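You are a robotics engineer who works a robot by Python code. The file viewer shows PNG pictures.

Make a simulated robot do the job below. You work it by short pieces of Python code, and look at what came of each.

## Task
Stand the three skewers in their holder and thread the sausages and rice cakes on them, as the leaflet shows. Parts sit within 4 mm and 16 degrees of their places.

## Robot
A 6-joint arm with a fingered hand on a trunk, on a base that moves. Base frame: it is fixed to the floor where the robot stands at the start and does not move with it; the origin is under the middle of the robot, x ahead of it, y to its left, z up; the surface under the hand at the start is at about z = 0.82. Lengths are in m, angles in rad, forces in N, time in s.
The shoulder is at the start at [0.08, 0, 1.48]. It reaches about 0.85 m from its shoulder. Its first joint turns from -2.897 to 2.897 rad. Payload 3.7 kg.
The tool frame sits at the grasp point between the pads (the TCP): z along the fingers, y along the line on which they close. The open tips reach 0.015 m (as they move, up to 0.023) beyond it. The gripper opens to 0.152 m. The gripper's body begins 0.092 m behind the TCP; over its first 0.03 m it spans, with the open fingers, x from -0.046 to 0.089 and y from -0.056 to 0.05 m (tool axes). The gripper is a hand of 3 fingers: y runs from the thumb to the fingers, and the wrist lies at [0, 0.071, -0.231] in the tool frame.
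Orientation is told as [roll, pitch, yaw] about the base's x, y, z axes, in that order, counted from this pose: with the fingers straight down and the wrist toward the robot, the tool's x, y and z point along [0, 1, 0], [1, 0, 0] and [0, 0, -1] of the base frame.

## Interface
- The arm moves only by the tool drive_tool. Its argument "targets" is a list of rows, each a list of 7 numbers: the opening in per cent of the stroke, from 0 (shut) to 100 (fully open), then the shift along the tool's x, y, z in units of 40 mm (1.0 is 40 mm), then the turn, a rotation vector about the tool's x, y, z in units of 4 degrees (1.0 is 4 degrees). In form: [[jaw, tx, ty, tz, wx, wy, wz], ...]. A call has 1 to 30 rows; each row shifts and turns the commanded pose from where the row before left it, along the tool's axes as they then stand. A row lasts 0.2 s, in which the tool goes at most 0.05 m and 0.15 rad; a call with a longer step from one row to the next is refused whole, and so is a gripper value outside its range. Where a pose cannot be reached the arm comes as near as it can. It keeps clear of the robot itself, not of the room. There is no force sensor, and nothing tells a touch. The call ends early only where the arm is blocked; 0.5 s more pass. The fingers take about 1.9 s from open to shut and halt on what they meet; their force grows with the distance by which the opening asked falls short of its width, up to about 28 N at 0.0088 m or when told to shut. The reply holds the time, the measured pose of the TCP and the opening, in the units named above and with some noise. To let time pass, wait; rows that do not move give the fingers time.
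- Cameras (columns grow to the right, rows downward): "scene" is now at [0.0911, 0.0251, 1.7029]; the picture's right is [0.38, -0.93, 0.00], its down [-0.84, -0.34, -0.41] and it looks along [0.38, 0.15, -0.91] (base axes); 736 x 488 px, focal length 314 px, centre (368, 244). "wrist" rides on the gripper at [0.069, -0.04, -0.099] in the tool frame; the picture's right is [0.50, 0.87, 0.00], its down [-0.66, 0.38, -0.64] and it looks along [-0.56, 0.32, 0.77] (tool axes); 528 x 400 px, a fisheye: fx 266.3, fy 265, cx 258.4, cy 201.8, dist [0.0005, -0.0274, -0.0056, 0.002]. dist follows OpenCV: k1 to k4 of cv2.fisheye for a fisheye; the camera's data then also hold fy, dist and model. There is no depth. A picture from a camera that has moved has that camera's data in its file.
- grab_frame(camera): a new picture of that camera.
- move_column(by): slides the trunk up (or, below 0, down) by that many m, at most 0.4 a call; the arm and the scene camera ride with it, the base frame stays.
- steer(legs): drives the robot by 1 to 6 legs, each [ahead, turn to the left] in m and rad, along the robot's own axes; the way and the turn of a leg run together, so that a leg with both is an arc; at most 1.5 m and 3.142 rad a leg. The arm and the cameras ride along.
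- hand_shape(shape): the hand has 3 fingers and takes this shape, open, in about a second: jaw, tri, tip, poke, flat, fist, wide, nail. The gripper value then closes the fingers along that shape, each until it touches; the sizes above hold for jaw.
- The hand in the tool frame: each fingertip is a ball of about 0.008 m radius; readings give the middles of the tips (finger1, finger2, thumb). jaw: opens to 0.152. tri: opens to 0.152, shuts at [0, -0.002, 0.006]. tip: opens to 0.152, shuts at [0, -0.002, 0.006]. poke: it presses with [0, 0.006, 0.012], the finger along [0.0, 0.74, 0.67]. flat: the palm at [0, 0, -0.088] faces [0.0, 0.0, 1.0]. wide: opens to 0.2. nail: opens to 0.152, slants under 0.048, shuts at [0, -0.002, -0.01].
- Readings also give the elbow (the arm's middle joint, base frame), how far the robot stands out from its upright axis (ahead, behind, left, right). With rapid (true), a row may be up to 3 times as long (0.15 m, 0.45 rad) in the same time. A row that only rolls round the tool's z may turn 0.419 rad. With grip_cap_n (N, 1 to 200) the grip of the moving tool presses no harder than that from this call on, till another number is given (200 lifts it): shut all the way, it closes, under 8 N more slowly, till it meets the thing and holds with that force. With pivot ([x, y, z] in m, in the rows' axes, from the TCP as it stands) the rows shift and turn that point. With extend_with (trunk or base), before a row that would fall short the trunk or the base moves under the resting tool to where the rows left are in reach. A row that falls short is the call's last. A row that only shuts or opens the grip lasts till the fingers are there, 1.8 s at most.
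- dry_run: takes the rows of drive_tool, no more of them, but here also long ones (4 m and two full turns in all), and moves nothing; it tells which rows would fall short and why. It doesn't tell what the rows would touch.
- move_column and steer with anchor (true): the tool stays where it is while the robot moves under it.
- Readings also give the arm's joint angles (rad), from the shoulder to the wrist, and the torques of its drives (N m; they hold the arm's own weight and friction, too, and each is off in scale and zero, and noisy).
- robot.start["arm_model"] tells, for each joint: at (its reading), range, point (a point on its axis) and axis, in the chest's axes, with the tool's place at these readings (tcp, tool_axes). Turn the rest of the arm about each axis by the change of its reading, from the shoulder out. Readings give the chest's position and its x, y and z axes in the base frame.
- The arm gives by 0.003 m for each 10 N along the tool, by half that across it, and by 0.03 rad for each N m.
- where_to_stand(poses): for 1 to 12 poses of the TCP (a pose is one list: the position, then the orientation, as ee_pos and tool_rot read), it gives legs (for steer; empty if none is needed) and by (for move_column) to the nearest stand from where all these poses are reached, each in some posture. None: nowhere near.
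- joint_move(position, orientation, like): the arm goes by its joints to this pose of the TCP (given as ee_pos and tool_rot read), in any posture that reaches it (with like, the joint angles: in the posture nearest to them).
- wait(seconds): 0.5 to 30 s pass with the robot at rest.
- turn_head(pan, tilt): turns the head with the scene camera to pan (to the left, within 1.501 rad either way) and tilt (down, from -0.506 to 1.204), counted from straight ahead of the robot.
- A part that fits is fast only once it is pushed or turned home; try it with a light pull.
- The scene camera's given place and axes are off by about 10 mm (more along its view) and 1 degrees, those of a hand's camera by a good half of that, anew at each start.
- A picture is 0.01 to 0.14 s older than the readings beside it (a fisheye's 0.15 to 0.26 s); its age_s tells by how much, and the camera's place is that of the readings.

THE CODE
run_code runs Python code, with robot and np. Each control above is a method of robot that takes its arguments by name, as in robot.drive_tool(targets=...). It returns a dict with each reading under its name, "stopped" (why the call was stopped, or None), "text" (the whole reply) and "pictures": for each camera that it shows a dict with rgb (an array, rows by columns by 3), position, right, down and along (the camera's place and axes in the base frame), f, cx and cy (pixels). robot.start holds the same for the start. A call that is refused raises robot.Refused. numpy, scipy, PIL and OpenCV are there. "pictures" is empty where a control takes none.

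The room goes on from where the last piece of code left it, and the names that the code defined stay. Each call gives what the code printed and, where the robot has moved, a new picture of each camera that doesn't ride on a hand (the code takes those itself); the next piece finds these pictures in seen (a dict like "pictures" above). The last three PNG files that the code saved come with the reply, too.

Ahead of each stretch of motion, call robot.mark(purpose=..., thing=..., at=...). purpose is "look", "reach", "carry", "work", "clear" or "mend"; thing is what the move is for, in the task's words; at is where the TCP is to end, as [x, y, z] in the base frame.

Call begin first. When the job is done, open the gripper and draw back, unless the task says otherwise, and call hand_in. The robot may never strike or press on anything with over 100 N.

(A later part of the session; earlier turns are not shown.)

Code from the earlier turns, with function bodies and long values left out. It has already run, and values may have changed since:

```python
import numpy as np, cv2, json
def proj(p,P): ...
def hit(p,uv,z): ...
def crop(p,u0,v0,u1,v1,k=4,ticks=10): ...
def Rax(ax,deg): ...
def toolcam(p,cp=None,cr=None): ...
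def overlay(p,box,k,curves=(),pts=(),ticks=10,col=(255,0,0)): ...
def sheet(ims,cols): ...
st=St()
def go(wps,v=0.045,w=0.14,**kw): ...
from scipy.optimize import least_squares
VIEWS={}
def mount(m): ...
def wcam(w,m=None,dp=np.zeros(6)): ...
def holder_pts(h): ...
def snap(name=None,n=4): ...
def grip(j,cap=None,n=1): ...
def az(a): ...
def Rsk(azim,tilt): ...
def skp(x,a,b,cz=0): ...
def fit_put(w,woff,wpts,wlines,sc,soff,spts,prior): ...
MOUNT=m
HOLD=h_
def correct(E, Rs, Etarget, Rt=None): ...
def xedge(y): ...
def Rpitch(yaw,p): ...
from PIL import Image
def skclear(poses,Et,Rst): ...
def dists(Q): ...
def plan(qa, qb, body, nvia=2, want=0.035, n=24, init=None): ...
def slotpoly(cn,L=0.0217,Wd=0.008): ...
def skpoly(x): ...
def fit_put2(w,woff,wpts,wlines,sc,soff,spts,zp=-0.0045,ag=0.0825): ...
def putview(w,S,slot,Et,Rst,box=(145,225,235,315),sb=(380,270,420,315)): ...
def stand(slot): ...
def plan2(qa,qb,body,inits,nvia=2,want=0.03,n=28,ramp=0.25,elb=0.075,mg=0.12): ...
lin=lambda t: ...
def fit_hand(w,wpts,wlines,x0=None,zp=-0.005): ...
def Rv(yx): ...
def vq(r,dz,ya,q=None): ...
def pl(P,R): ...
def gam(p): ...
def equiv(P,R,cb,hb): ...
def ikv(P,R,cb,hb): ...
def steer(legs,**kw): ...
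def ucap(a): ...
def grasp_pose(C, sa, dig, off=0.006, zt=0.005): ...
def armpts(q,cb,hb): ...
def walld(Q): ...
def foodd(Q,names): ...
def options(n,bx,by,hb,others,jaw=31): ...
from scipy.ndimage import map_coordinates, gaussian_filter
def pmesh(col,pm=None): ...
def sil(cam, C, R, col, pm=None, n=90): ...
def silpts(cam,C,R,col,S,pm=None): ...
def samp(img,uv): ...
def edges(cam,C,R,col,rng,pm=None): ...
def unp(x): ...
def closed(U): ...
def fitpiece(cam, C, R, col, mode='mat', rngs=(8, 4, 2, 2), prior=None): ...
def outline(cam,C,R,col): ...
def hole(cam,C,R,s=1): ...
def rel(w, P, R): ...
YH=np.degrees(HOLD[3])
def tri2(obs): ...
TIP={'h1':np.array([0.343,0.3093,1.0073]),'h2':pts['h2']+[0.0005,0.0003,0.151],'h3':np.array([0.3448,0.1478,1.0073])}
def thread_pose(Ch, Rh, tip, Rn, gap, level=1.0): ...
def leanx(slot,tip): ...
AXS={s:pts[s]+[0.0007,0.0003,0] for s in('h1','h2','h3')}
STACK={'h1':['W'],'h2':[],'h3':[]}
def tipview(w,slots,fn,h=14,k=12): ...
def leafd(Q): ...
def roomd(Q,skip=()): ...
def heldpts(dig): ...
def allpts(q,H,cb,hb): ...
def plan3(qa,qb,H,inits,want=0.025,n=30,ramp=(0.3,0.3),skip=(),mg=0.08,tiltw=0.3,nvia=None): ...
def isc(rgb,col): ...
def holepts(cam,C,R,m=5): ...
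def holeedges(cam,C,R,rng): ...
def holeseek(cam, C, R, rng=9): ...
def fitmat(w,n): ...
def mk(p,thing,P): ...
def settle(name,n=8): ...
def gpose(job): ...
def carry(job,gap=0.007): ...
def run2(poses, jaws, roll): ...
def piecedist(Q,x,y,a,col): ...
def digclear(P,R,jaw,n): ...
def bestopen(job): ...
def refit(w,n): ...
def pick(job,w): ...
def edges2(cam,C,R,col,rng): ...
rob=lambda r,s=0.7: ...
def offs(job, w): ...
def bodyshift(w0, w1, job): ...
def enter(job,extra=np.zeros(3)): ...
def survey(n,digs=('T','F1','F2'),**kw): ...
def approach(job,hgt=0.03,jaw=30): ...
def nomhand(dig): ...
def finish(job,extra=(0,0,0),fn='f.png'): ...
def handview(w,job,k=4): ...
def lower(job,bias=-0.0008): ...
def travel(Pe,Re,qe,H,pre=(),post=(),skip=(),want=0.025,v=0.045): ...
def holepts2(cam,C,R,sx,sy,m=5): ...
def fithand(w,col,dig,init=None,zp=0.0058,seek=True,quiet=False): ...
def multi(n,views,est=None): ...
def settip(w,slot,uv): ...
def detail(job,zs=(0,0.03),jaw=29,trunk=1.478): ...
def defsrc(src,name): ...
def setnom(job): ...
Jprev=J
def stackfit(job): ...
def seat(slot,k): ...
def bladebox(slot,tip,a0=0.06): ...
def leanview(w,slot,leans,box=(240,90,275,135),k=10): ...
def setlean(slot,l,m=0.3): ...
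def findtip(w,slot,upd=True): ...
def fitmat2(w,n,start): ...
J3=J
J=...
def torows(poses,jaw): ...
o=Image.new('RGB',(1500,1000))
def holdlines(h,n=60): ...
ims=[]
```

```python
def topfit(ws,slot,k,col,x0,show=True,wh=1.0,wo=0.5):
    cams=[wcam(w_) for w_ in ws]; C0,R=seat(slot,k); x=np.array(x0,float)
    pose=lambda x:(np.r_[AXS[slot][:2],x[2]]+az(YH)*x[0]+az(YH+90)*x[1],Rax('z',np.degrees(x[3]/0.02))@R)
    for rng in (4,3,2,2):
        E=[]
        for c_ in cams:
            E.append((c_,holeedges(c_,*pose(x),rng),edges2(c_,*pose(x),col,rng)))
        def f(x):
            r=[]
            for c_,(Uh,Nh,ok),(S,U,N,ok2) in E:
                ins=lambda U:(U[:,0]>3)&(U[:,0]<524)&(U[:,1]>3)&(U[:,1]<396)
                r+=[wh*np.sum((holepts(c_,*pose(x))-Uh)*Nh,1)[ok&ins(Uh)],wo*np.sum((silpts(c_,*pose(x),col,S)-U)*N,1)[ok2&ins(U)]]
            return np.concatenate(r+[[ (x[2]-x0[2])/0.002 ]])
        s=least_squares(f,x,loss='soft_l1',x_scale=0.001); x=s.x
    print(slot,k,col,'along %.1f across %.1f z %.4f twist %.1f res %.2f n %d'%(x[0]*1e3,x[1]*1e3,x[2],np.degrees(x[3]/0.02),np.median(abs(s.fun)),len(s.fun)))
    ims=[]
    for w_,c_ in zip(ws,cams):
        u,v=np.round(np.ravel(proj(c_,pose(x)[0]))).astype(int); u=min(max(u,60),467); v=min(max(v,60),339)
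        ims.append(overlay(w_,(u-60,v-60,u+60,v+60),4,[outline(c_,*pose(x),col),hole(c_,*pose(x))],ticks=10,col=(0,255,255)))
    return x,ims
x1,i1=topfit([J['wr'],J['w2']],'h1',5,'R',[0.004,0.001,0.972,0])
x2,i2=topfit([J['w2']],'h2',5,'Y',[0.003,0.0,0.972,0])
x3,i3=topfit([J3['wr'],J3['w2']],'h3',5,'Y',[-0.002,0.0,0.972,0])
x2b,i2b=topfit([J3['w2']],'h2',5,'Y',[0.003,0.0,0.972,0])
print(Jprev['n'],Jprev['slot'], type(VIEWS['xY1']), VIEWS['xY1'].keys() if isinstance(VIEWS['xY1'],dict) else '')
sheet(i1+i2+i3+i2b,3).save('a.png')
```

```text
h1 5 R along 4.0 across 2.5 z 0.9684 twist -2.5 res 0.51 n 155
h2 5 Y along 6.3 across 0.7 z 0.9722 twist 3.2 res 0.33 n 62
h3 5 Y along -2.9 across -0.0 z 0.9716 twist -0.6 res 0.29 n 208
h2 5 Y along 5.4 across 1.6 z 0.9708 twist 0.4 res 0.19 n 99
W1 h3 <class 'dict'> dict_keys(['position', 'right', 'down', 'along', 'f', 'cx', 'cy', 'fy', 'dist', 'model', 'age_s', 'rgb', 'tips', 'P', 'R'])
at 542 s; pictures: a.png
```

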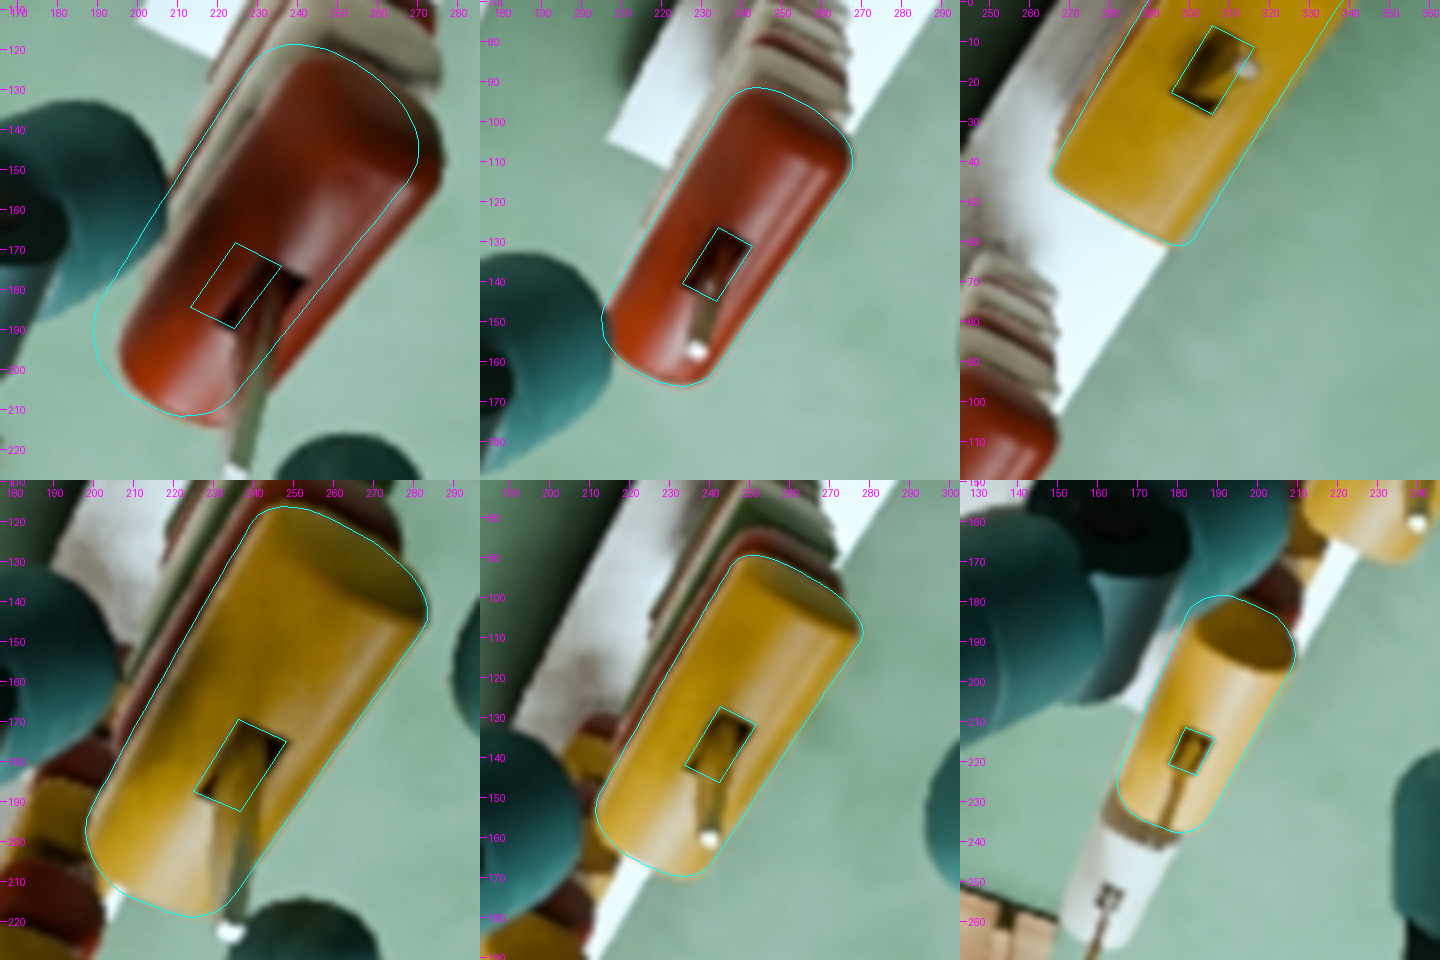

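```python
TS=[]
def watch(sec):
    st.last=robot.wait(seconds=sec); w_=snap('watch',8); w_['t']=st.last['time']; TS.append(w_)
    print('t',w_['t']); findtip(w_,'h1'); a=topfit([w_],'h1',5,'R',[0.0045,0.001,0.971,0]); b=topfit([w_],'h2',5,'Y',[0.006,0.0005,0.972,0]); return a[1]+b[1]
ims=watch(1)+watch(4)
sheet(ims,2).save('a.png')
```

```text
t 542.6
h1 tip lean mm [5.3 0.8] was [5.  1.4] score 97.8 [229.  157.1]
h1 5 R along 3.5 across 3.6 z 0.9653 twist -2.1 res 0.35 n 104
h2 5 Y along 6.5 across 0.4 z 0.9725 twist -0.5 res 0.13 n 77
t 546.6
h1 tip lean mm [5.3 0.8] was [5.3 0.8] score 97.6 [229.  157.1]
h1 5 R along 3.5 across 3.6 z 0.9653 twist -2.1 res 0.37 n 105
h2 5 Y along 6.5 across 0.4 z 0.9724 twist -0.4 res 0.10 n 75
at 547 s; pictures: scene, a.png
```

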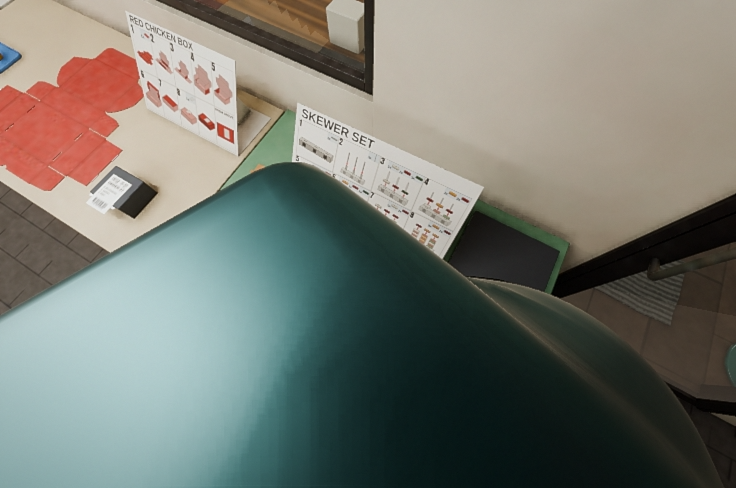

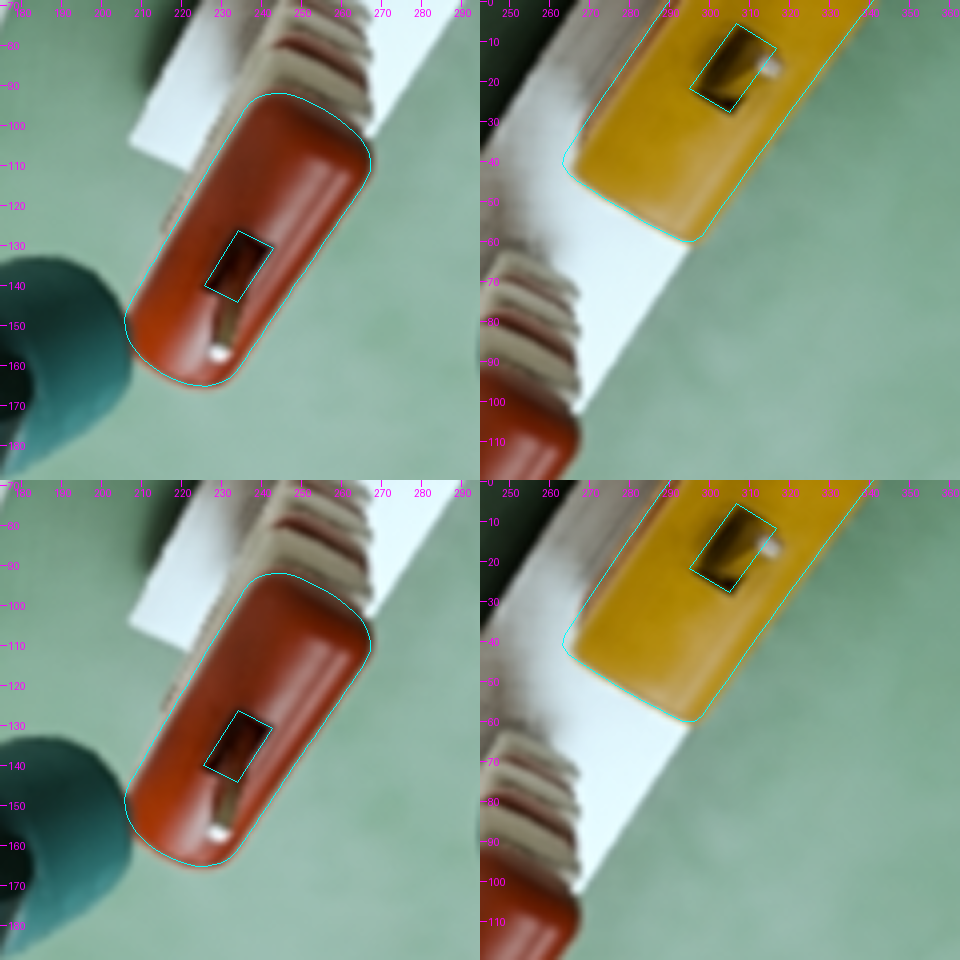

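```python
def lean_uv(w_,slot,uv,z=1.0073):
    d=np.ravel(hit(wcam(w_),np.array(uv),z))-AXS[slot]; return np.round([d@az(YH)*1e3,d@az(YH+90)*1e3],1)
def holefit(w_,slot,k,x0,z=0.972):
    c_=wcam(w_); C0,R=seat(slot,k); x=np.array(x0,float)
    pose=lambda x:(np.r_[AXS[slot][:2],z]+az(YH)*x[0]+az(YH+90)*x[1],Rax('z',np.degrees(x[2]/0.02))@R)
    col=STACK[slot][k]
    for rng in (4,3,2,2):
        Uh,Nh,ok=holeedges(c_,*pose(x),rng); S,U,N,ok2=edges2(c_,*pose(x),col,rng); ins=lambda U:(U[:,0]>3)&(U[:,0]<524)&(U[:,1]>3)&(U[:,1]<396)
        f=lambda x:np.r_[np.sum((holepts(c_,*pose(x))-Uh)*Nh,1)[ok&ins(Uh)],0.4*np.sum((silpts(c_,*pose(x),col,S)-U)*N,1)[ok2&ins(U)]]
        x=least_squares(f,x,loss='soft_l1',x_scale=0.001).x
    u,v=np.round(np.ravel(proj(c_,pose(x)[0]))).astype(int); u=min(max(u,50),477); v=min(max(v,50),349)
    print(slot,'top piece along %.1f across %.1f twist %.1f'%(x[0]*1e3,x[1]*1e3,np.degrees(x[2]/0.02)))
    return x,overlay(w_,(u-50,v-50,u+50,v+50),4,[outline(c_,*pose(x),col),hole(c_,*pose(x))],ticks=10,col=(0,255,255))
w_=TS[-1]
print('h2 tip',lean_uv(w_,'h2',(314.3,17.0)),'h1 tip',lean_uv(w_,'h1',(229,157.1)))
ims=[holefit(w_,'h1',5,[0.004,0.001,0])[1],holefit(w_,'h2',5,[0.006,0,0])[1]]
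for nm in ('rY1','xY1','tY3','eY3','rY3','xY3','tR1','eR1','rR1'):
    print(nm,VIEWS[nm]['P'].round(3),end=' ')
    try: ims.append(holefit(VIEWS[nm],'h2',5,[0.0045,0.0005,0])[1])
    except Exception as e: print(e)
sheet(ims,4).save('a.png')
```

```text
h2 tip [7.1 0.9] h1 tip [5.3 0.5]
h1 top piece along 5.0 across 0.5 twist -1.5
h2 top piece along 6.4 across 0.4 twist -0.4
rY1 [0.338 0.228 0.984] h2 top piece along 2.7 across -0.6 twist -0.1
xY1 [0.338 0.228 1.029] h2 top piece along 3.2 across 0.5 twist 0.1
tY3 [0.336 0.15  1.034] h2 top piece along 2.9 across 0.6 twist -1.0
eY3 [0.344 0.148 0.999] h2 top piece along 4.8 across 0.7 twist 0.9
rY3 [0.335 0.149 0.983] h2 top piece along 5.5 across -0.7 twist 1.3
xY3 [0.336 0.149 1.029] h2 top piece along 5.7 across 0.4 twist 0.7
tR1 [0.325 0.311 1.036] h2 top piece along 5.6 across 0.8 twist 4.1
eR1 [0.335 0.307 0.998] h2 top piece along 5.7 across 0.1 twist 0.1
rR1 [0.328 0.307 0.983] h2 top piece along 5.4 across 0.1 twist 0.3
at 547 s; pictures: a.png
```

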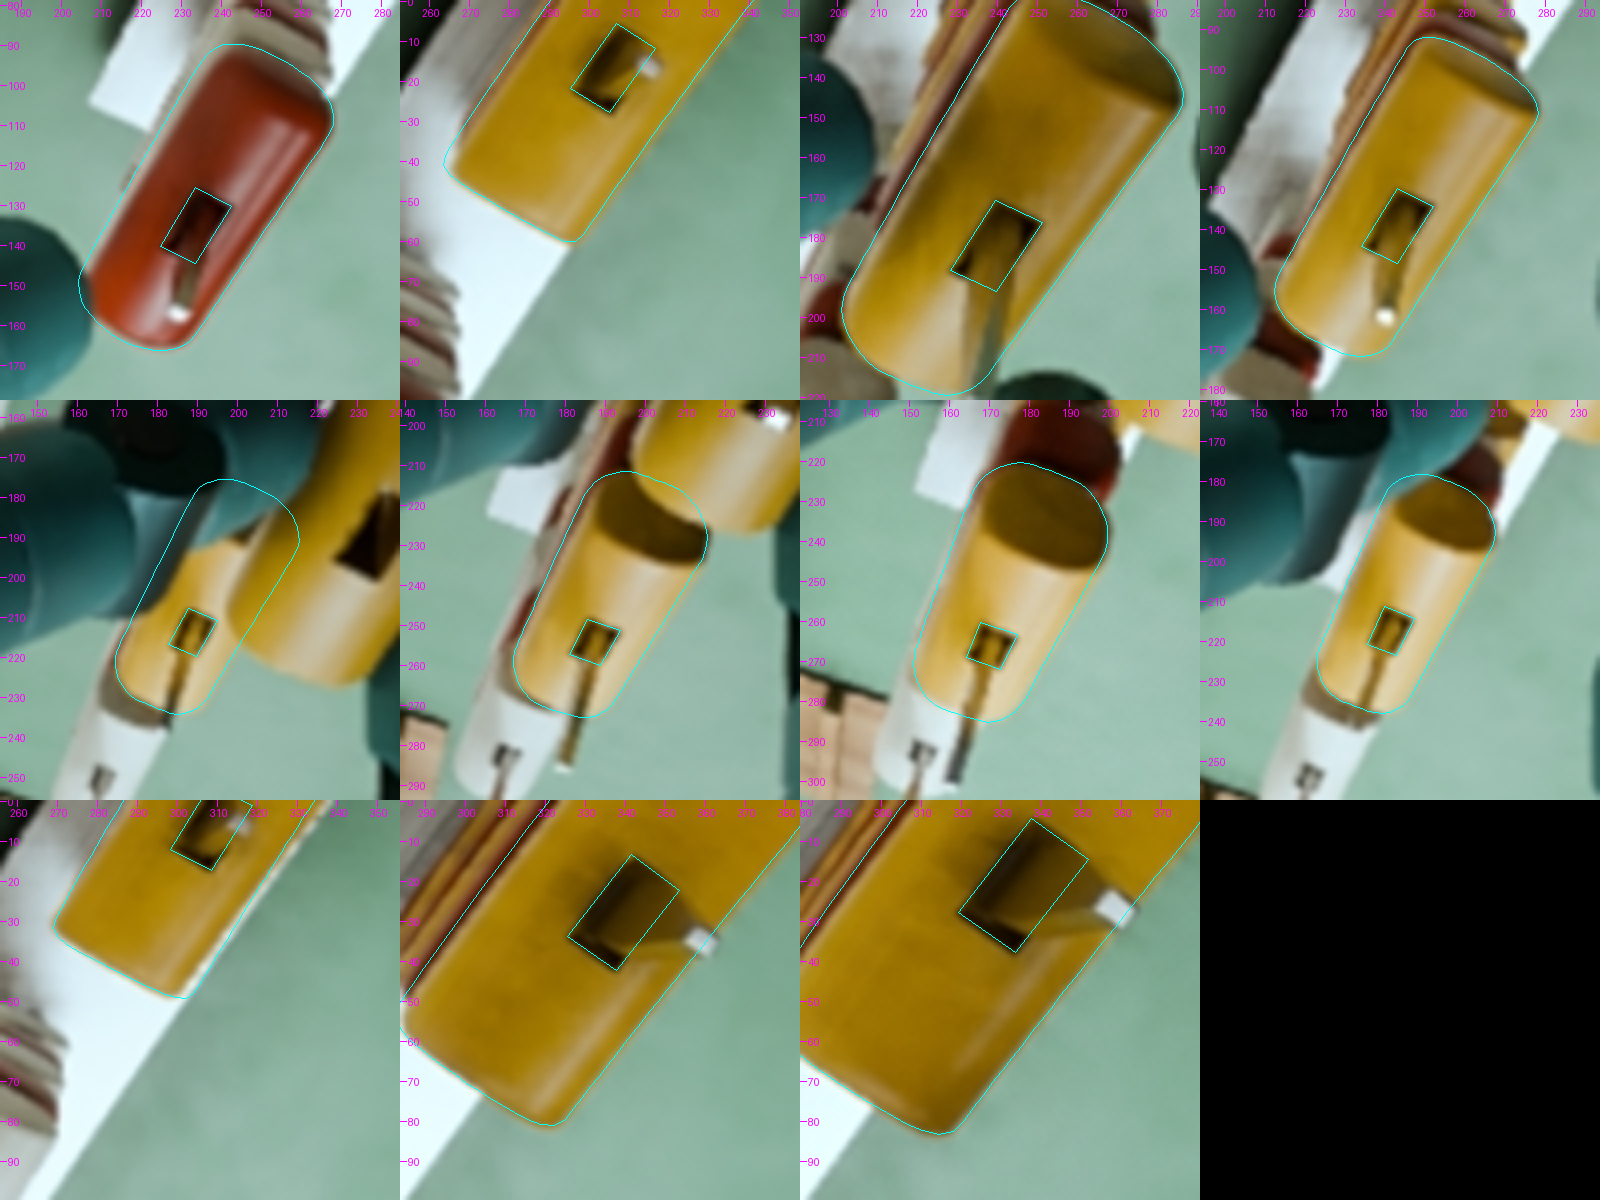

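```python
order=['R8','G2','Y2','R6','R2','W1','W3','R5','Y4','G1','R3','R7','W2','R4','Y1','Y3','R1']
slotof=lambda P:min(AXS,key=lambda s:abs(AXS[s][1]-P[1]))
print([(n,slotof(VIEWS['x'+n]['P'])) for n in order], slotof(VIEWS['W50']['P']))
def hf(w_,slot,k,col,z):
    c_=wcam(w_); C0,R=seat(slot,k)
    pose=lambda x:(np.r_[AXS[slot][:2],z]+az(YH)*x[0]+az(YH+90)*x[1],Rax('z',np.degrees(x[2]/0.02))@R)
    uv=np.ravel(proj(c_,pose([0,0,0])[0]+[0,0,0.009]))
    if not(12<uv[0]<516 and 10<uv[1]<390): return None
    G=gaussian_filter(255*(w_['rgb']/255.)**0.7,(0.6,0.6,0)).max(2); best=None
    for a in np.arange(-7.5,7.6,0.5)*1e-3:
        for b in np.arange(-2,2.1,1)*1e-3:
            C,R_=pose([a,b,0]); U=holepts(c_,C,R_); K=hole(c_,C,R_); T=np.repeat(np.diff(K,axis=0),5,0); N=np.c_[T[:,1],-T[:,0]]; N/=np.linalg.norm(N,axis=1)[:,None]; N*=np.sign(np.sum(N*(U-U.mean(0)),1))[:,None]
            g=lambda X:map_coordinates(G,[X[:,1],X[:,0]],order=1,mode='nearest')
            d=g(U+N*1.2)-g(U-N*1.2); sc=np.mean(np.clip(d,-30,25))
            if best is None or sc>best[0]: best=(sc,a,b)
    return best
cur={'h1':[],'h2':[],'h3':[]}; cur[slotof(VIEWS['W50']['P'])].append('W')
for n in order:
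    s0=slotof(VIEWS['x'+n]['P'])
    for ph in 'terx':
        if ph=='r': cur[s0].append(n[0])
        w_=VIEWS[ph+n]; out=[]
        for s in ('h1','h2','h3'):
            k=len(cur[s])-1
            b=hf(w_,s,k,cur[s][k],0.876+0.0192*k) if k>=0 else None
            out.append('%s[%d] %5.1f (%2d)'%(s,k+1,b[1]*1e3,b[0]) if b and b[0]>13 else '%s[%d]    --     '%(s,k+1))
        print(ph+n,s0,'|',' | '.join(out))
```

```text
[('R8', 'h2'), ('G2', 'h3'), ('Y2', 'h2'), ('R6', 'h3'), ('R2', 'h1'), ('W1', 'h3'), ('W3', 'h1'), ('R5', 'h2'), ('Y4', 'h2'), ('G1', 'h3'), ('R3', 'h1'), ('R7', 'h3'), ('W2', 'h1'), ('R4', 'h2'), ('Y1', 'h2'), ('Y3', 'h3'), ('R1', 'h1')] h1
tR8 h2 | h1[1]    --      | h2[0]    --      | h3[0]    --     
eR8 h2 | h1[1]    --      | h2[0]    --      | h3[0]    --     
rR8 h2 | h1[1]   1.0 (21) | h2[1]   0.0 (23) | h3[0]    --     
xR8 h2 | h1[1]    --      | h2[1]   1.5 (24) | h3[0]    --     
tG2 h3 | h1[1]   2.5 (16) | h2[1]    --      | h3[0]    --     
eG2 h3 | h1[1]   1.5 (23) | h2[1]    --      | h3[0]    --     
rG2 h3 | h1[1]   1.5 (24) | h2[1]   1.0 (24) | h3[1]   1.5 (19)
xG2 h3 | h1[1]   2.0 (21) | h2[1]   0.5 (22) | h3[1]   2.5 (21)
tY2 h2 | h1[1]    --      | h2[1]   2.0 (25) | h3[1]   2.5 (15)
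eY2 h2 | h1[1]    --      | h2[1]   1.0 (25) | h3[1]   2.0 (15)
rY2 h2 | h1[1]   1.0 (21) | h2[2]   1.5 (21) | h3[1]   1.5 (13)
xY2 h2 | h1[1]    --      | h2[2]   3.5 (24) | h3[1]   3.5 (15)
tR6 h3 | h1[1]   1.0 (21) | h2[2]   2.0 (24) | h3[1]   1.5 (23)
eR6 h3 | h1[1]   1.0 (22) | h2[2]   2.0 (24) | h3[1]   1.5 (23)
rR6 h3 | h1[1]   0.5 (21) | h2[2]    --      | h3[2]   0.0 (22)
xR6 h3 | h1[1]   1.5 (22) | h2[2]   2.0 (24) | h3[2]   1.0 (21)
tR2 h1 | h1[1]   1.5 (19) | h2[2]    --      | h3[2]   1.5 (21)
eR2 h1 | h1[1]   1.0 (19) | h2[2]   4.0 (17) | h3[2]   1.0 (20)
rR2 h1 | h1[2]  -1.0 (19) | h2[2]   1.5 (23) | h3[2]   1.0 (24)
xR2 h1 | h1[2]   1.0 (24) | h2[2]    --      | h3[2]   1.5 (21)
tW1 h3 | h1[2]  -1.0 (25) | h2[2]   0.5 (24) | h3[2]  -0.5 (20)
eW1 h3 | h1[2]  -3.0 (25) | h2[2]   1.0 (24) | h3[2]   0.0 (21)
rW1 h3 | h1[2]  -1.5 (24) | h2[2]    --      | h3[3]   2.0 (21)
xW1 h3 | h1[2]  -2.5 (25) | h2[2]   1.5 (24) | h3[3]   2.5 (22)
tW3 h1 | h1[2]  -1.0 (24) | h2[2]    --      | h3[3]   2.0 (24)
eW3 h1 | h1[2]  -2.0 (23) | h2[2]    --      | h3[3]   2.0 (22)
rW3 h1 | h1[3]  -2.0 (21) | h2[2]   2.0 (24) | h3[3]   2.0 (24)
xW3 h1 | h1[3]  -1.0 (24) | h2[2]    --      | h3[3]   2.0 (24)
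tR5 h2 | h1[3]    --      | h2[2]   2.5 (24) | h3[3]   2.0 (21)
eR5 h2 | h1[3]  -1.0 (13) | h2[2]   2.0 (24) | h3[3]   3.0 (21)
rR5 h2 | h1[3]  -3.0 (22) | h2[3]   0.0 (19) | h3[3]    --     
xR5 h2 | h1[3]  -2.0 (23) | h2[3]   1.5 (24) | h3[3]   3.0 (22)
tY4 h2 | h1[3]  -6.5 (16) | h2[3]   1.0 (24) | h3[3]   1.5 (21)
eY4 h2 | h1[3]    --      | h2[3]   1.5 (21) | h3[3]   3.0 (20)
rY4 h2 | h1[3]  -2.5 (22) | h2[4]  -1.0 (22) | h3[3]   2.5 (19)
xY4 h2 | h1[3]  -1.5 (24) | h2[4]   0.0 (22) | h3[3]   3.0 (21)
tG1 h3 | h1[3]  -2.0 (24) | h2[4]   0.0 (23) | h3[3]   3.0 (22)
eG1 h3 | h1[3]  -2.5 (24) | h2[4]   1.0 (23) | h3[3]   3.0 (23)
rG1 h3 | h1[3]  -3.0 (25) | h2[4]    --      | h3[4]  -3.0 (22)
xG1 h3 | h1[3]  -2.5 (25) | h2[4]   1.0 (23) | h3[4]  -2.0 (23)
tR3 h1 | h1[3]  -1.5 (24) | h2[4]   1.0 (14) | h3[4]  -1.5 (23)
eR3 h1 | h1[3]  -2.0 (23) | h2[4]  -4.0 (23) | h3[4]  -2.5 (19)
rR3 h1 | h1[4]   1.0 (20) | h2[4]  -4.0 (23) | h3[4]  -3.0 (22)
xR3 h1 | h1[4]   3.5 (24) | h2[4]  -3.0 (22) | h3[4]  -1.0 (23)
tR7 h3 | h1[4]   1.5 (25) | h2[4]  -3.5 (24) | h3[4]  -2.0 (22)
eR7 h3 | h1[4]   1.0 (25) | h2[4]  -4.5 (21) | h3[4]  -2.5 (23)
rR7 h3 | h1[4]   2.0 (25) | h2[4]    --      | h3[5]   3.0 (22)
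xR7 h3 | h1[4]   2.0 (25) | h2[4]  -4.0 (16) | h3[5]   3.5 (23)
tW2 h1 | h1[4]   3.0 (24) | h2[4]  -4.0 (21) | h3[5]    --     
eW2 h1 | h1[4]    --      | h2[4]  -6.0 (20) | h3[5]    --     
rW2 h1 | h1[5]   1.0 (20) | h2[4]  -5.5 (20) | h3[5]    --     
xW2 h1 | h1[5]   3.5 (23) | h2[4]  -4.5 (20) | h3[5]    --     
tR4 h2 | h1[5]  -1.5 (13) | h2[4]  -5.5 (22) | h3[5]    --     
eR4 h2 | h1[5]   3.0 (22) | h2[4]    --      | h3[5]   5.0 (19)
rR4 h2 | h1[5]   3.0 (23) | h2[5]   2.5 (22) | h3[5]   5.0 (18)
xR4 h2 | h1[5]   3.5 (23) | h2[5]   2.5 (23) | h3[5]   4.0 (20)
tY1 h2 | h1[5]    --      | h2[5]   4.5 (24) | h3[5]   6.0 (16)
eY1 h2 | h1[5]   4.5 (23) | h2[5]    --      | h3[5]   5.0 (20)
rY1 h2 | h1[5]   4.5 (23) | h2[6]   2.5 (22) | h3[5]   5.0 (19)
xY1 h2 | h1[5]   5.0 (24) | h2[6]   3.0 (22) | h3[5]   4.5 (20)
tY3 h3 | h1[5]   5.0 (24) | h2[6]   3.5 (22) | h3[5]   5.5 (23)
eY3 h3 | h1[5]   6.5 (24) | h2[6]   5.5 (23) | h3[5]    --     
rY3 h3 | h1[5]   6.5 (23) | h2[6]   5.0 (22) | h3[6]  -3.5 (21)
xY3 h3 | h1[5]   7.0 (24) | h2[6]   6.5 (23) | h3[6]  -3.0 (22)
tR1 h1 | h1[5]   5.5 (23) | h2[6]   5.5 (18) | h3[6]    --     
eR1 h1 | h1[5]    --      | h2[6]   6.0 (21) | h3[6]    --     
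rR1 h1 | h1[6]   1.0 (22) | h2[6]   5.5 (20) | h3[6]    --     
xR1 h1 | h1[6]   5.5 (22) | h2[6]   7.0 (22) | h3[6]    --
at 547 s; pictures: none, as the robot has not moved
```

```python
for nm in ('SM','SKX','SP','zE','Ht','Et'): print(nm,globals()[nm] if np.size(globals()[nm])<40 else '...')
```

```text
SM [-0.007  0.003 -0.015 -0.013  0.004 -0.   ]
SKX [ 0.07   0.018 -0.064  2.023  0.598 -0.617]
SP {'sCe': (226.7, 289.2), 'sAe': (262.7, 286.7), 'sAt': (274.5, 230.3), 'bFR': (284.3, 234.7), 'bNR': (274.5, 290), 'bNL': (219, 292.3), 'lBL': (291.3, 269.8), 'hFL': (345.3, 306.8), 'hBL': (348.2, 285.5), 'hFR': (448, 315.3), 'hBR': (446.7, 293.3), 'h1': (363.3, 296.8), 'h2': (396.5, 299.5), 'h3': (430, 302.4)}
zE ...
Ht [-0.008  0.03  -0.004]
Et [-0.083 -0.007 -0.004]
at 547 s; pictures: none, as the robot has not moved
```

```python
print('rR1 tip',lean_uv(J['wr'],'h1',(224.6,226.7)),'eR1 tip',lean_uv(J['w1'],'h1',(235.5,204.3)))
CH0=np.array([0,-0.0063,0.0062]); RN=grasp_pose(np.zeros(3),YH,'T')[1]
def piecepos(slot,a,b,z=0.972): return np.r_[AXS[slot][:2],z]+az(YH)*a*1e-3+az(YH+90)*b*1e-3
def heldview(w_,slot,col,init=None):
    Ch_,Rh2=fithand(w_,col,'T',init=init or nomhand('T')); d=w_['P']+w_['R']@Ch_-AXS[slot]
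    print('held piece along %.1f across %.1f z %.4f'%(d@az(YH)*1e3,d@az(YH+90)*1e3,d[2]+AXS[slot][2]))
    tc=toolcam(w_,*mount(MOUNT)); wc=wcam(w_); ticks=[np.ravel(proj(wc,piecepos(slot,l,0.4,1.0073))) for l in (-6,-4,-2,0,2,4,6)]
    return (Ch_,Rh2),overlay(w_,(190,90,310,260),5,[outline(tc,Ch_,Rh2,col),hole(tc,Ch_,Rh2)],pts=ticks,ticks=10,col=(0,255,255))
w_=TS[-1]; C=piecepos('h1',4.5,0.5); Pg=C-RN@CH0; Pc,Rc=rel(w_,Pg,RN); print(Pg,Pc,st.P,st.R.round(2))
mk('mend','skewer',Pg)
go([(Pc+[0,0,0.022],Rc,30,0.02),(Pc+[0,0,0.005],Rc,30,0.012),(Pc,Rc,30,0.006)])
grip(0,4,n=2)
mk('mend','skewer',Pg-az(YH)*0.009)
go([(Pc-az(YH)*0.009+[0,0,0.001],Rc,0,0.002)])
wa=settle('m1a'); H1,im=heldview(wa,'h1','R'); im.save('a.png')
```

```text
rR1 tip [1.5 0.1] eR1 tip [4.7 0.8]
[0.334 0.308 0.978] [0.334 0.308 0.977] [0.328 0.307 1.029] [[ 0.06 -1.    0.  ]
 [-1.   -0.06 -0.  ]
 [ 0.   -0.   -1.  ]]
t 547.7 cmd [0.3341, 0.3076, 0.9773] err mm [-1.   2.  -0.1] rot [-0.001 -0.002  0.004] gap 0.047
grip t 549.2 gap 0.0297 tips [[0.0185, 0.0104, 0.0059], [-0.0181, 0.0098, 0.0049], [-0.0002, -0.0247, 0.0053]] None
t 550.7 cmd [0.3251, 0.3071, 0.9783] err mm [-0.2  1.4  0.3] rot [-0.001 -0.002  0.004] gap 0.0295
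in hand mm [ 0.  -6.9  5.8] roll,pitch,yaw [ 0.4 -0.   0.8] hole [11.4  5.9] n 22 18 res 0.27 bottom [ 0.  -6.9 14.9]
held piece along -4.9 across 0.6 z 0.9732
at 551 s; pictures: scene, a.png
```

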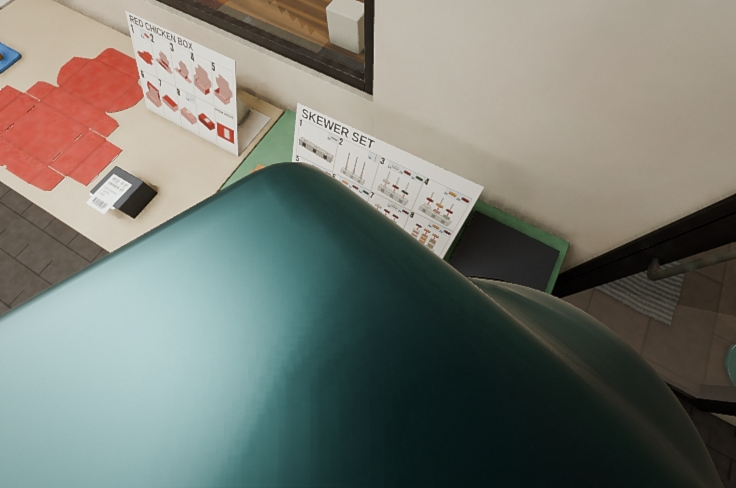

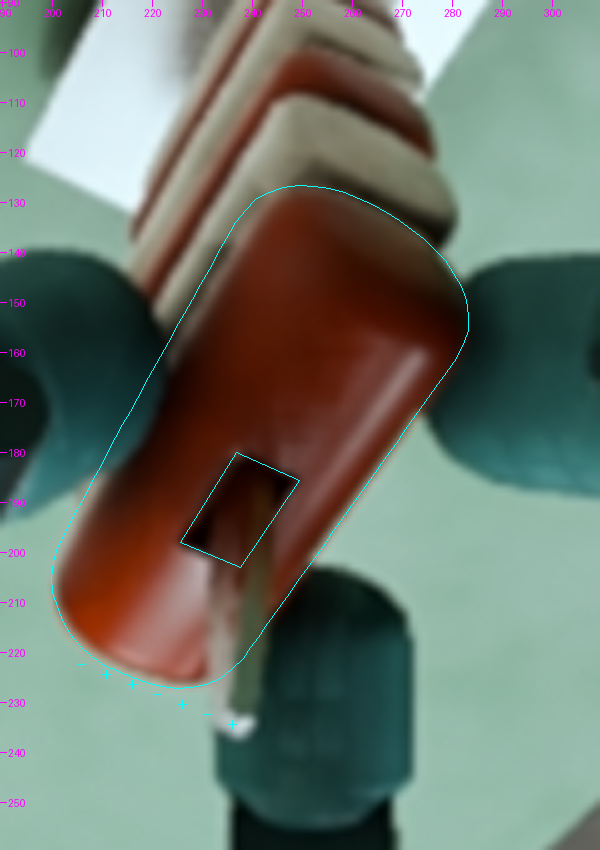

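```python
print('tip',lean_uv(wa,'h1',(237,234.3)))
def shiftto(w_,H_,slot,a,b=0.3,z=0.9728,v=0.002):
    Pd=piecepos(slot,a,b,z)-w_['R']@H_[0]; Pc,_=rel(w_,Pd,w_['R']); mk('mend','skewer',Pd); go([(Pc,None,0,v)])
shiftto(wa,H1,'h1',1.8,0.4)
wb=settle('m1b'); H1,im=heldview(wb,'h1','R',H1); im.save('a.png')
```

```text
tip [-6.3  0.1]
t 552.5 cmd [0.3318, 0.3073, 0.9779] err mm [ 0.   1.5 -0.4] rot [-0.001 -0.002  0.004] gap 0.0295
in hand mm [ 0.1 -6.9  5.8] roll,pitch,yaw [ 0.3 -0.1 -0.1] hole [11.4  5.7] n 24 19 res 0.24 bottom [ 0.1 -7.  14.9]
held piece along 1.9 across 0.8 z 0.9724
at 553 s; pictures: scene, a.png
```

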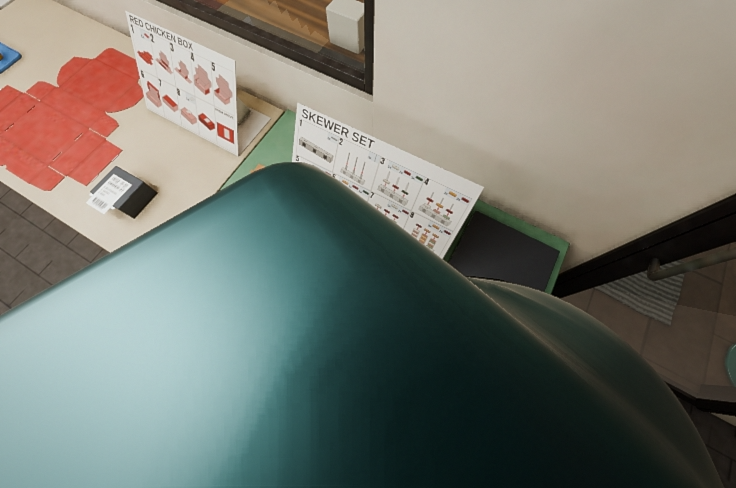

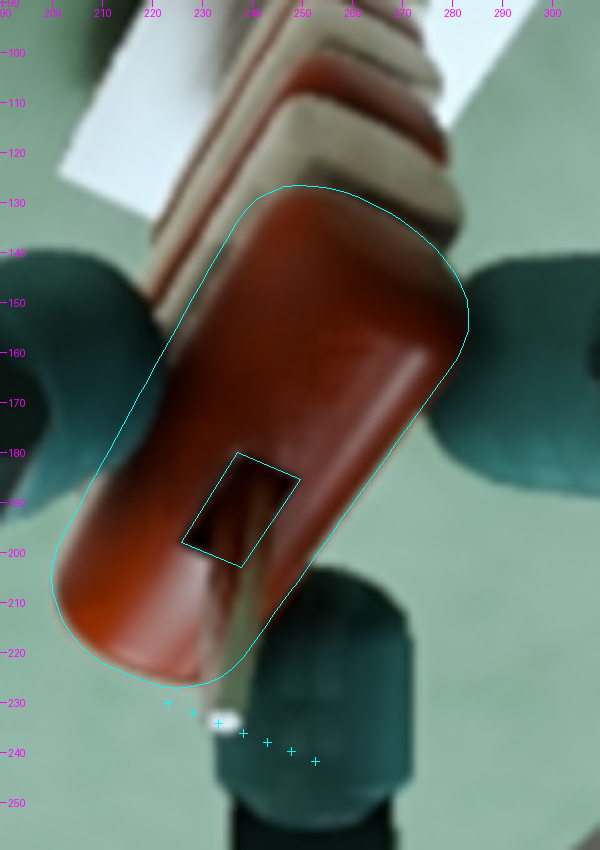

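```python
print('tip',lean_uv(wb,'h1',(234.3,233.8)))
mk('clear','skewer',[st.P[0],st.P[1],1.03]); grip(30)
wr_=settle('m1r'); x,im=holefit(wr_,'h1',5,[0.002,0.0005,0])
def tipticks(w_,slot,box=(190,90,310,260)):
    wc=wcam(w_); return overlay(w_,box,5,[],pts=[np.ravel(proj(wc,piecepos(slot,l,0.4,1.0073))) for l in (-6,-4,-2,0,2,4,6)],ticks=10,col=(255,0,255))
o=Image.new('RGB',(1000,850)); o.paste(tipticks(wr_,'h1'),(0,0)); o.paste(im,(600,0)); o.save('a.png')
```

```text
tip [ 1.8 -0. ]
grip t 554.4 gap 0.0457 tips [[0.0261, 0.015, 0.0059], [-0.0256, 0.0155, 0.0058], [-0.0004, -0.0317, 0.0059]] None
h1 top piece along 2.0 across 0.3 twist 4.5
at 555 s; pictures: scene, a.png
```

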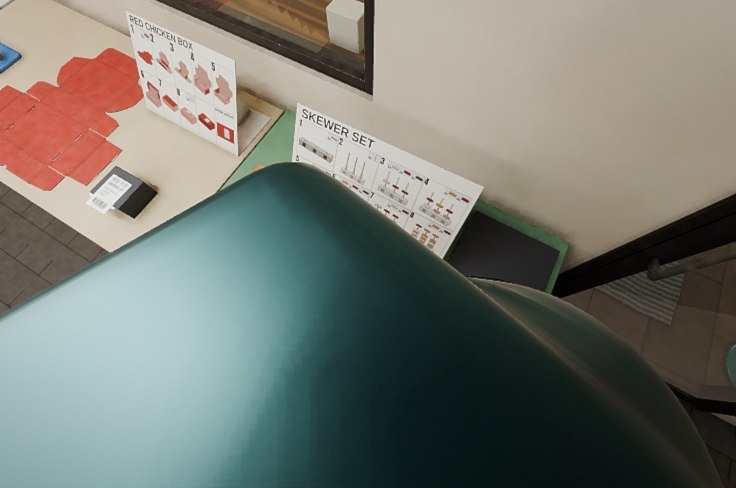

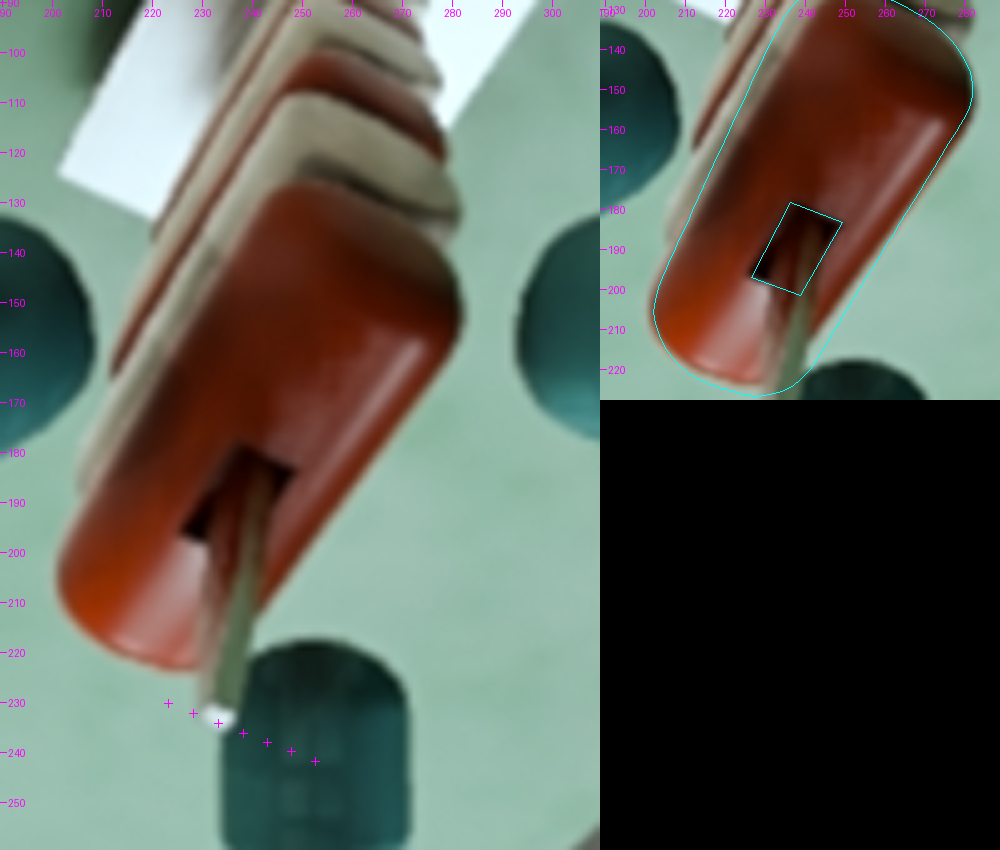

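```python
setlean('h1',2.2); setlean('h2',7.0)
Pg=piecepos('h2',5.5,0.5)-RN@CH0; Pa_=np.r_[Pg[:2],1.029]; Pc,Rc=rel(wr_,Pa_,RN)
mk('mend','skewer',Pg)
go([(st.P+[0,0,0.008],None,30,0.008),(np.r_[st.P[:2],1.02],Rc,30,0.025),((st.P+Pc)/2*[1,1,0]+[0,0,1.033],Rc,30,0.035),(Pc,Rc,30,0.025)])
wq=settle('m2p')
ims=[holefit(wq,'h1',5,[0.002,0.0005,0])[1],holefit(wq,'h2',5,[0.006,0.0005,0])[1],holefit(wq,'h3',5,[-0.003,0.0005,0])[1]]
print([hf(wq,s,5,STACK[s][5],0.972) for s in AXS]); findtip(wq,'h2'); findtip(wq,'h3')
sheet(ims,3).save('a.png'); Image.fromarray(wq['rgb']).resize((1056,800),Image.LANCZOS).save('b.png')
```

```text
t 556.6 cmd [0.3411, 0.2273, 1.0288] err mm [ 0.1 -0.2  1.3] rot [ 0.008 -0.003  0.001] gap 0.0459
h1 top piece along 1.7 across 0.6 twist 1.7
h2 top piece along 4.9 across -0.1 twist -0.3
h3 top piece along -3.7 across -0.1 twist -0.5
[(np.float64(24.944248761019885), np.float64(0.003), np.float64(0.001)), (np.float64(23.068017988361895), np.float64(0.005), np.float64(0.0)), (np.float64(22.20720941465757), np.float64(-0.0045000000000000005), np.float64(0.0))]
h2 tip lean mm [5.7 0.7] was [7.  0.7] score 84.5 [240.7 163. ]
h3 tip lean mm [2.  1.6] was [-2.9 -0.1] score 8.9 [337.1  34.7]
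at 557 s; pictures: scene, a.png, b.png
```

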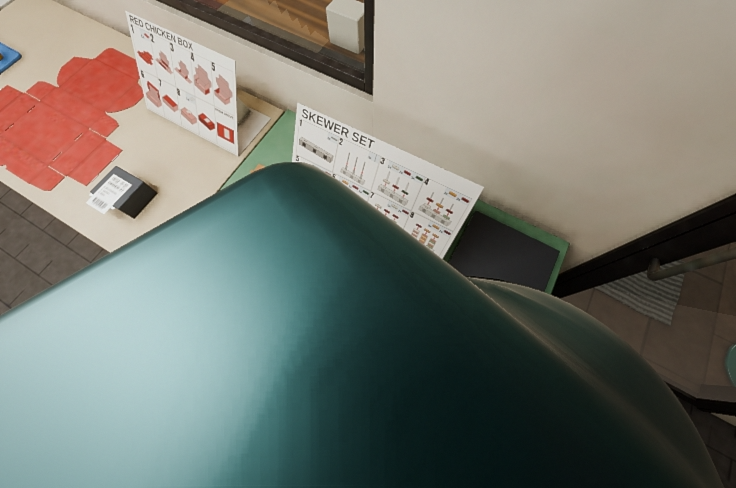

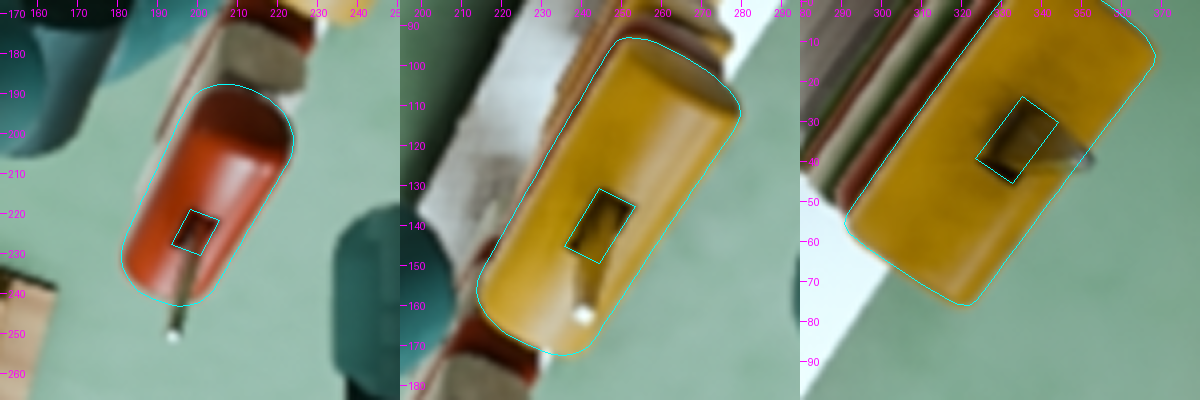

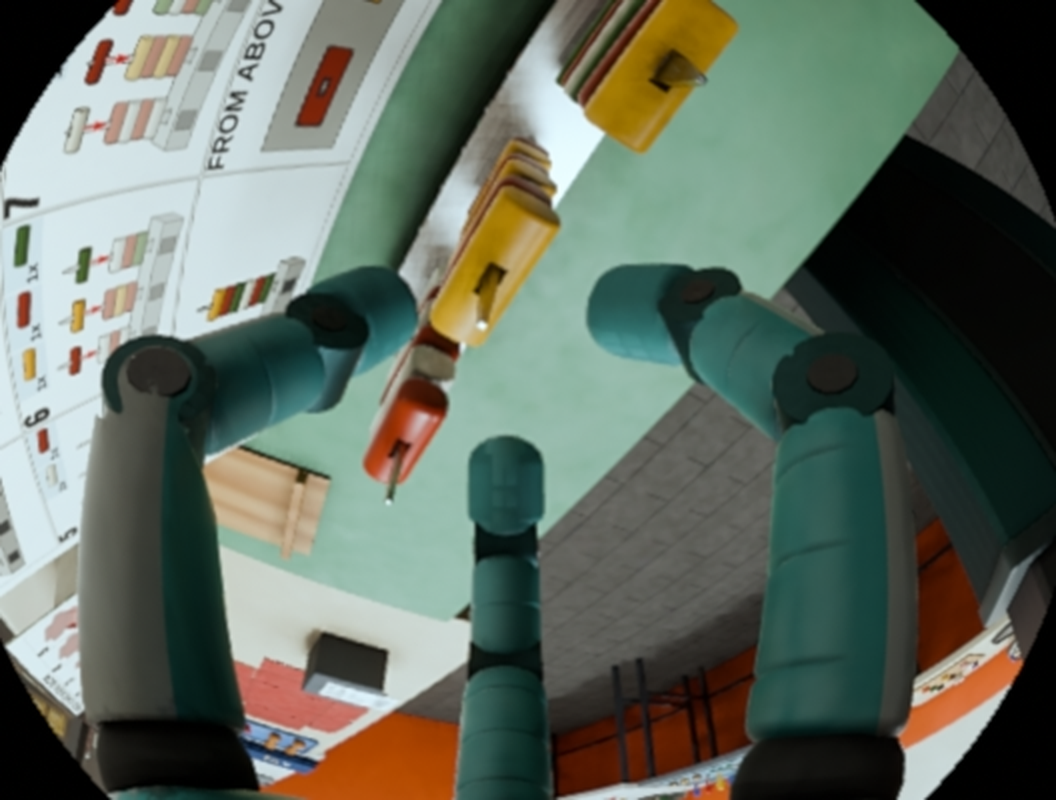

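```python
setlean('h3',-4.2)
Pg=piecepos('h2',4.6,0.0)-RN@CH0; Pc,Rc=rel(wq,Pg,RN)
mk('mend','skewer',Pg)
go([(Pc+[0,0,0.022],Rc,30,0.02),(Pc+[0,0,0.005],Rc,30,0.012),(Pc,Rc,30,0.006)])
grip(0,4,n=2)
mk('mend','skewer',Pg-az(YH)*0.0028)
go([(Pc-az(YH)*0.0091+[0,0,0.001],Rc,0,0.002)])
wa=settle('m2a'); H2,im=heldview(wa,'h2','Y'); im.save('a.png')
```

```text
t 558.2 cmd [0.3399, 0.2279, 0.9771] err mm [-1.1  0.6  0.1] rot [ 0.002 -0.     0.   ] gap 0.0459
grip t 559.7 gap 0.0315 tips [[0.0186, 0.0104, 0.0046], [-0.0171, 0.01, 0.0048], [0.0003, -0.0237, 0.0061]] None
t 561.3 cmd [0.3308, 0.2273, 0.9781] err mm [0.7 0.1 1. ] rot [ 0.002 -0.002 -0.001] gap 0.0299
in hand mm [ 0.1 -7.4  5.6] roll,pitch,yaw [-0.1  0.5  0.2] hole [11.4  6. ] n 34 17 res 0.19 bottom [ 0.  -7.4 14.7]
held piece along -3.2 across 0.3 z 0.9731
at 562 s; pictures: scene, a.png
```

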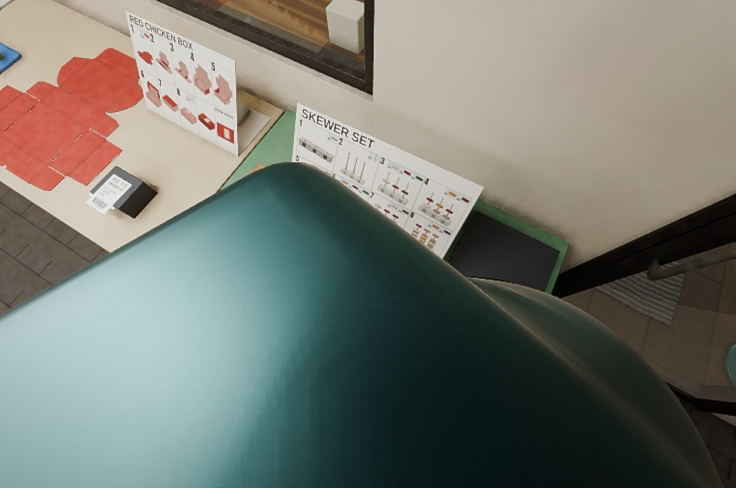

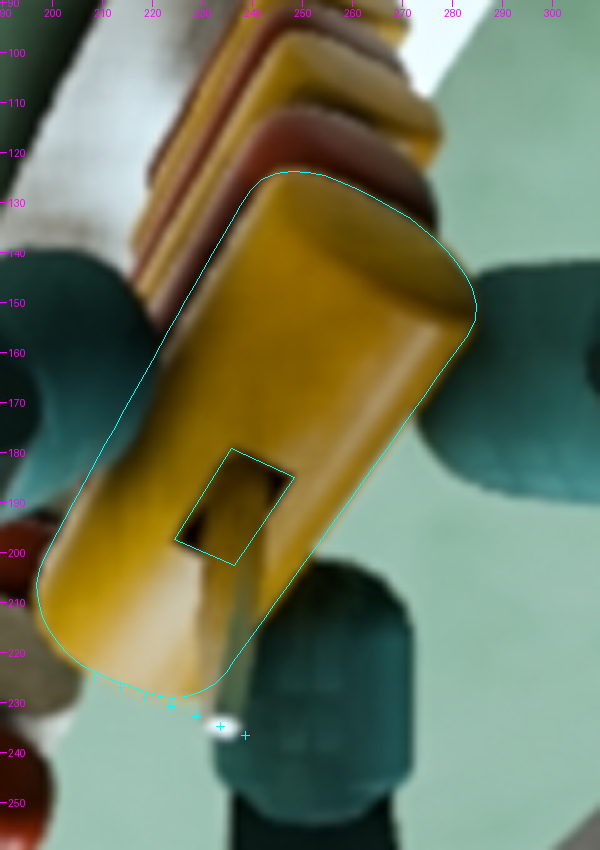

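```python
print('tip',lean_uv(wa,'h2',(234,234.8)))
P1_=rel(wa,piecepos('h2',-5.1,0.3,0.973)-wa['R']@H2[0],wa['R'])[0]; Pd=piecepos('h2',1.8,0.3,0.9728)-wa['R']@H2[0]; P2_=rel(wa,Pd,wa['R'])[0]
mk('mend','skewer',Pd)
go([(P1_,None,0,0.001)]); wa2=snap('m2a2',4)
go([(P2_,None,0,0.002)])
wb=settle('m2b'); _,im0=heldview(wa2,'h2','Y',H2); H2,im=heldview(wb,'h2','Y',H2); sheet([im0,im],2).save('a.png')
```

```text
tip [-4.1  0.4]
t 562.7 cmd [0.3289, 0.2272, 0.9781] err mm [-1.3  1.5  1.3] rot [ 0.002 -0.002  0.   ] gap 0.0305
t 564.0 cmd [0.3357, 0.2276, 0.9779] err mm [-0.5  1.5  1.2] rot [ 0.002 -0.     0.   ] gap 0.0302
in hand mm [ 0.  -7.2  5.6] roll,pitch,yaw [0.  0.4 0.2] hole [11.5  5.9] n 37 18 res 0.20 bottom [-0.1 -7.2 14.7]
held piece along -6.2 across 0.8 z 0.9734
in hand mm [ 0.3 -7.3  5.6] roll,pitch,yaw [-0.1  0.6  0.3] hole [11.4  5.9] n 36 18 res 0.19 bottom [ 0.1 -7.2 14.7]
held piece along 0.9 across 0.6 z 0.9733
at 565 s; pictures: scene, a.png
```

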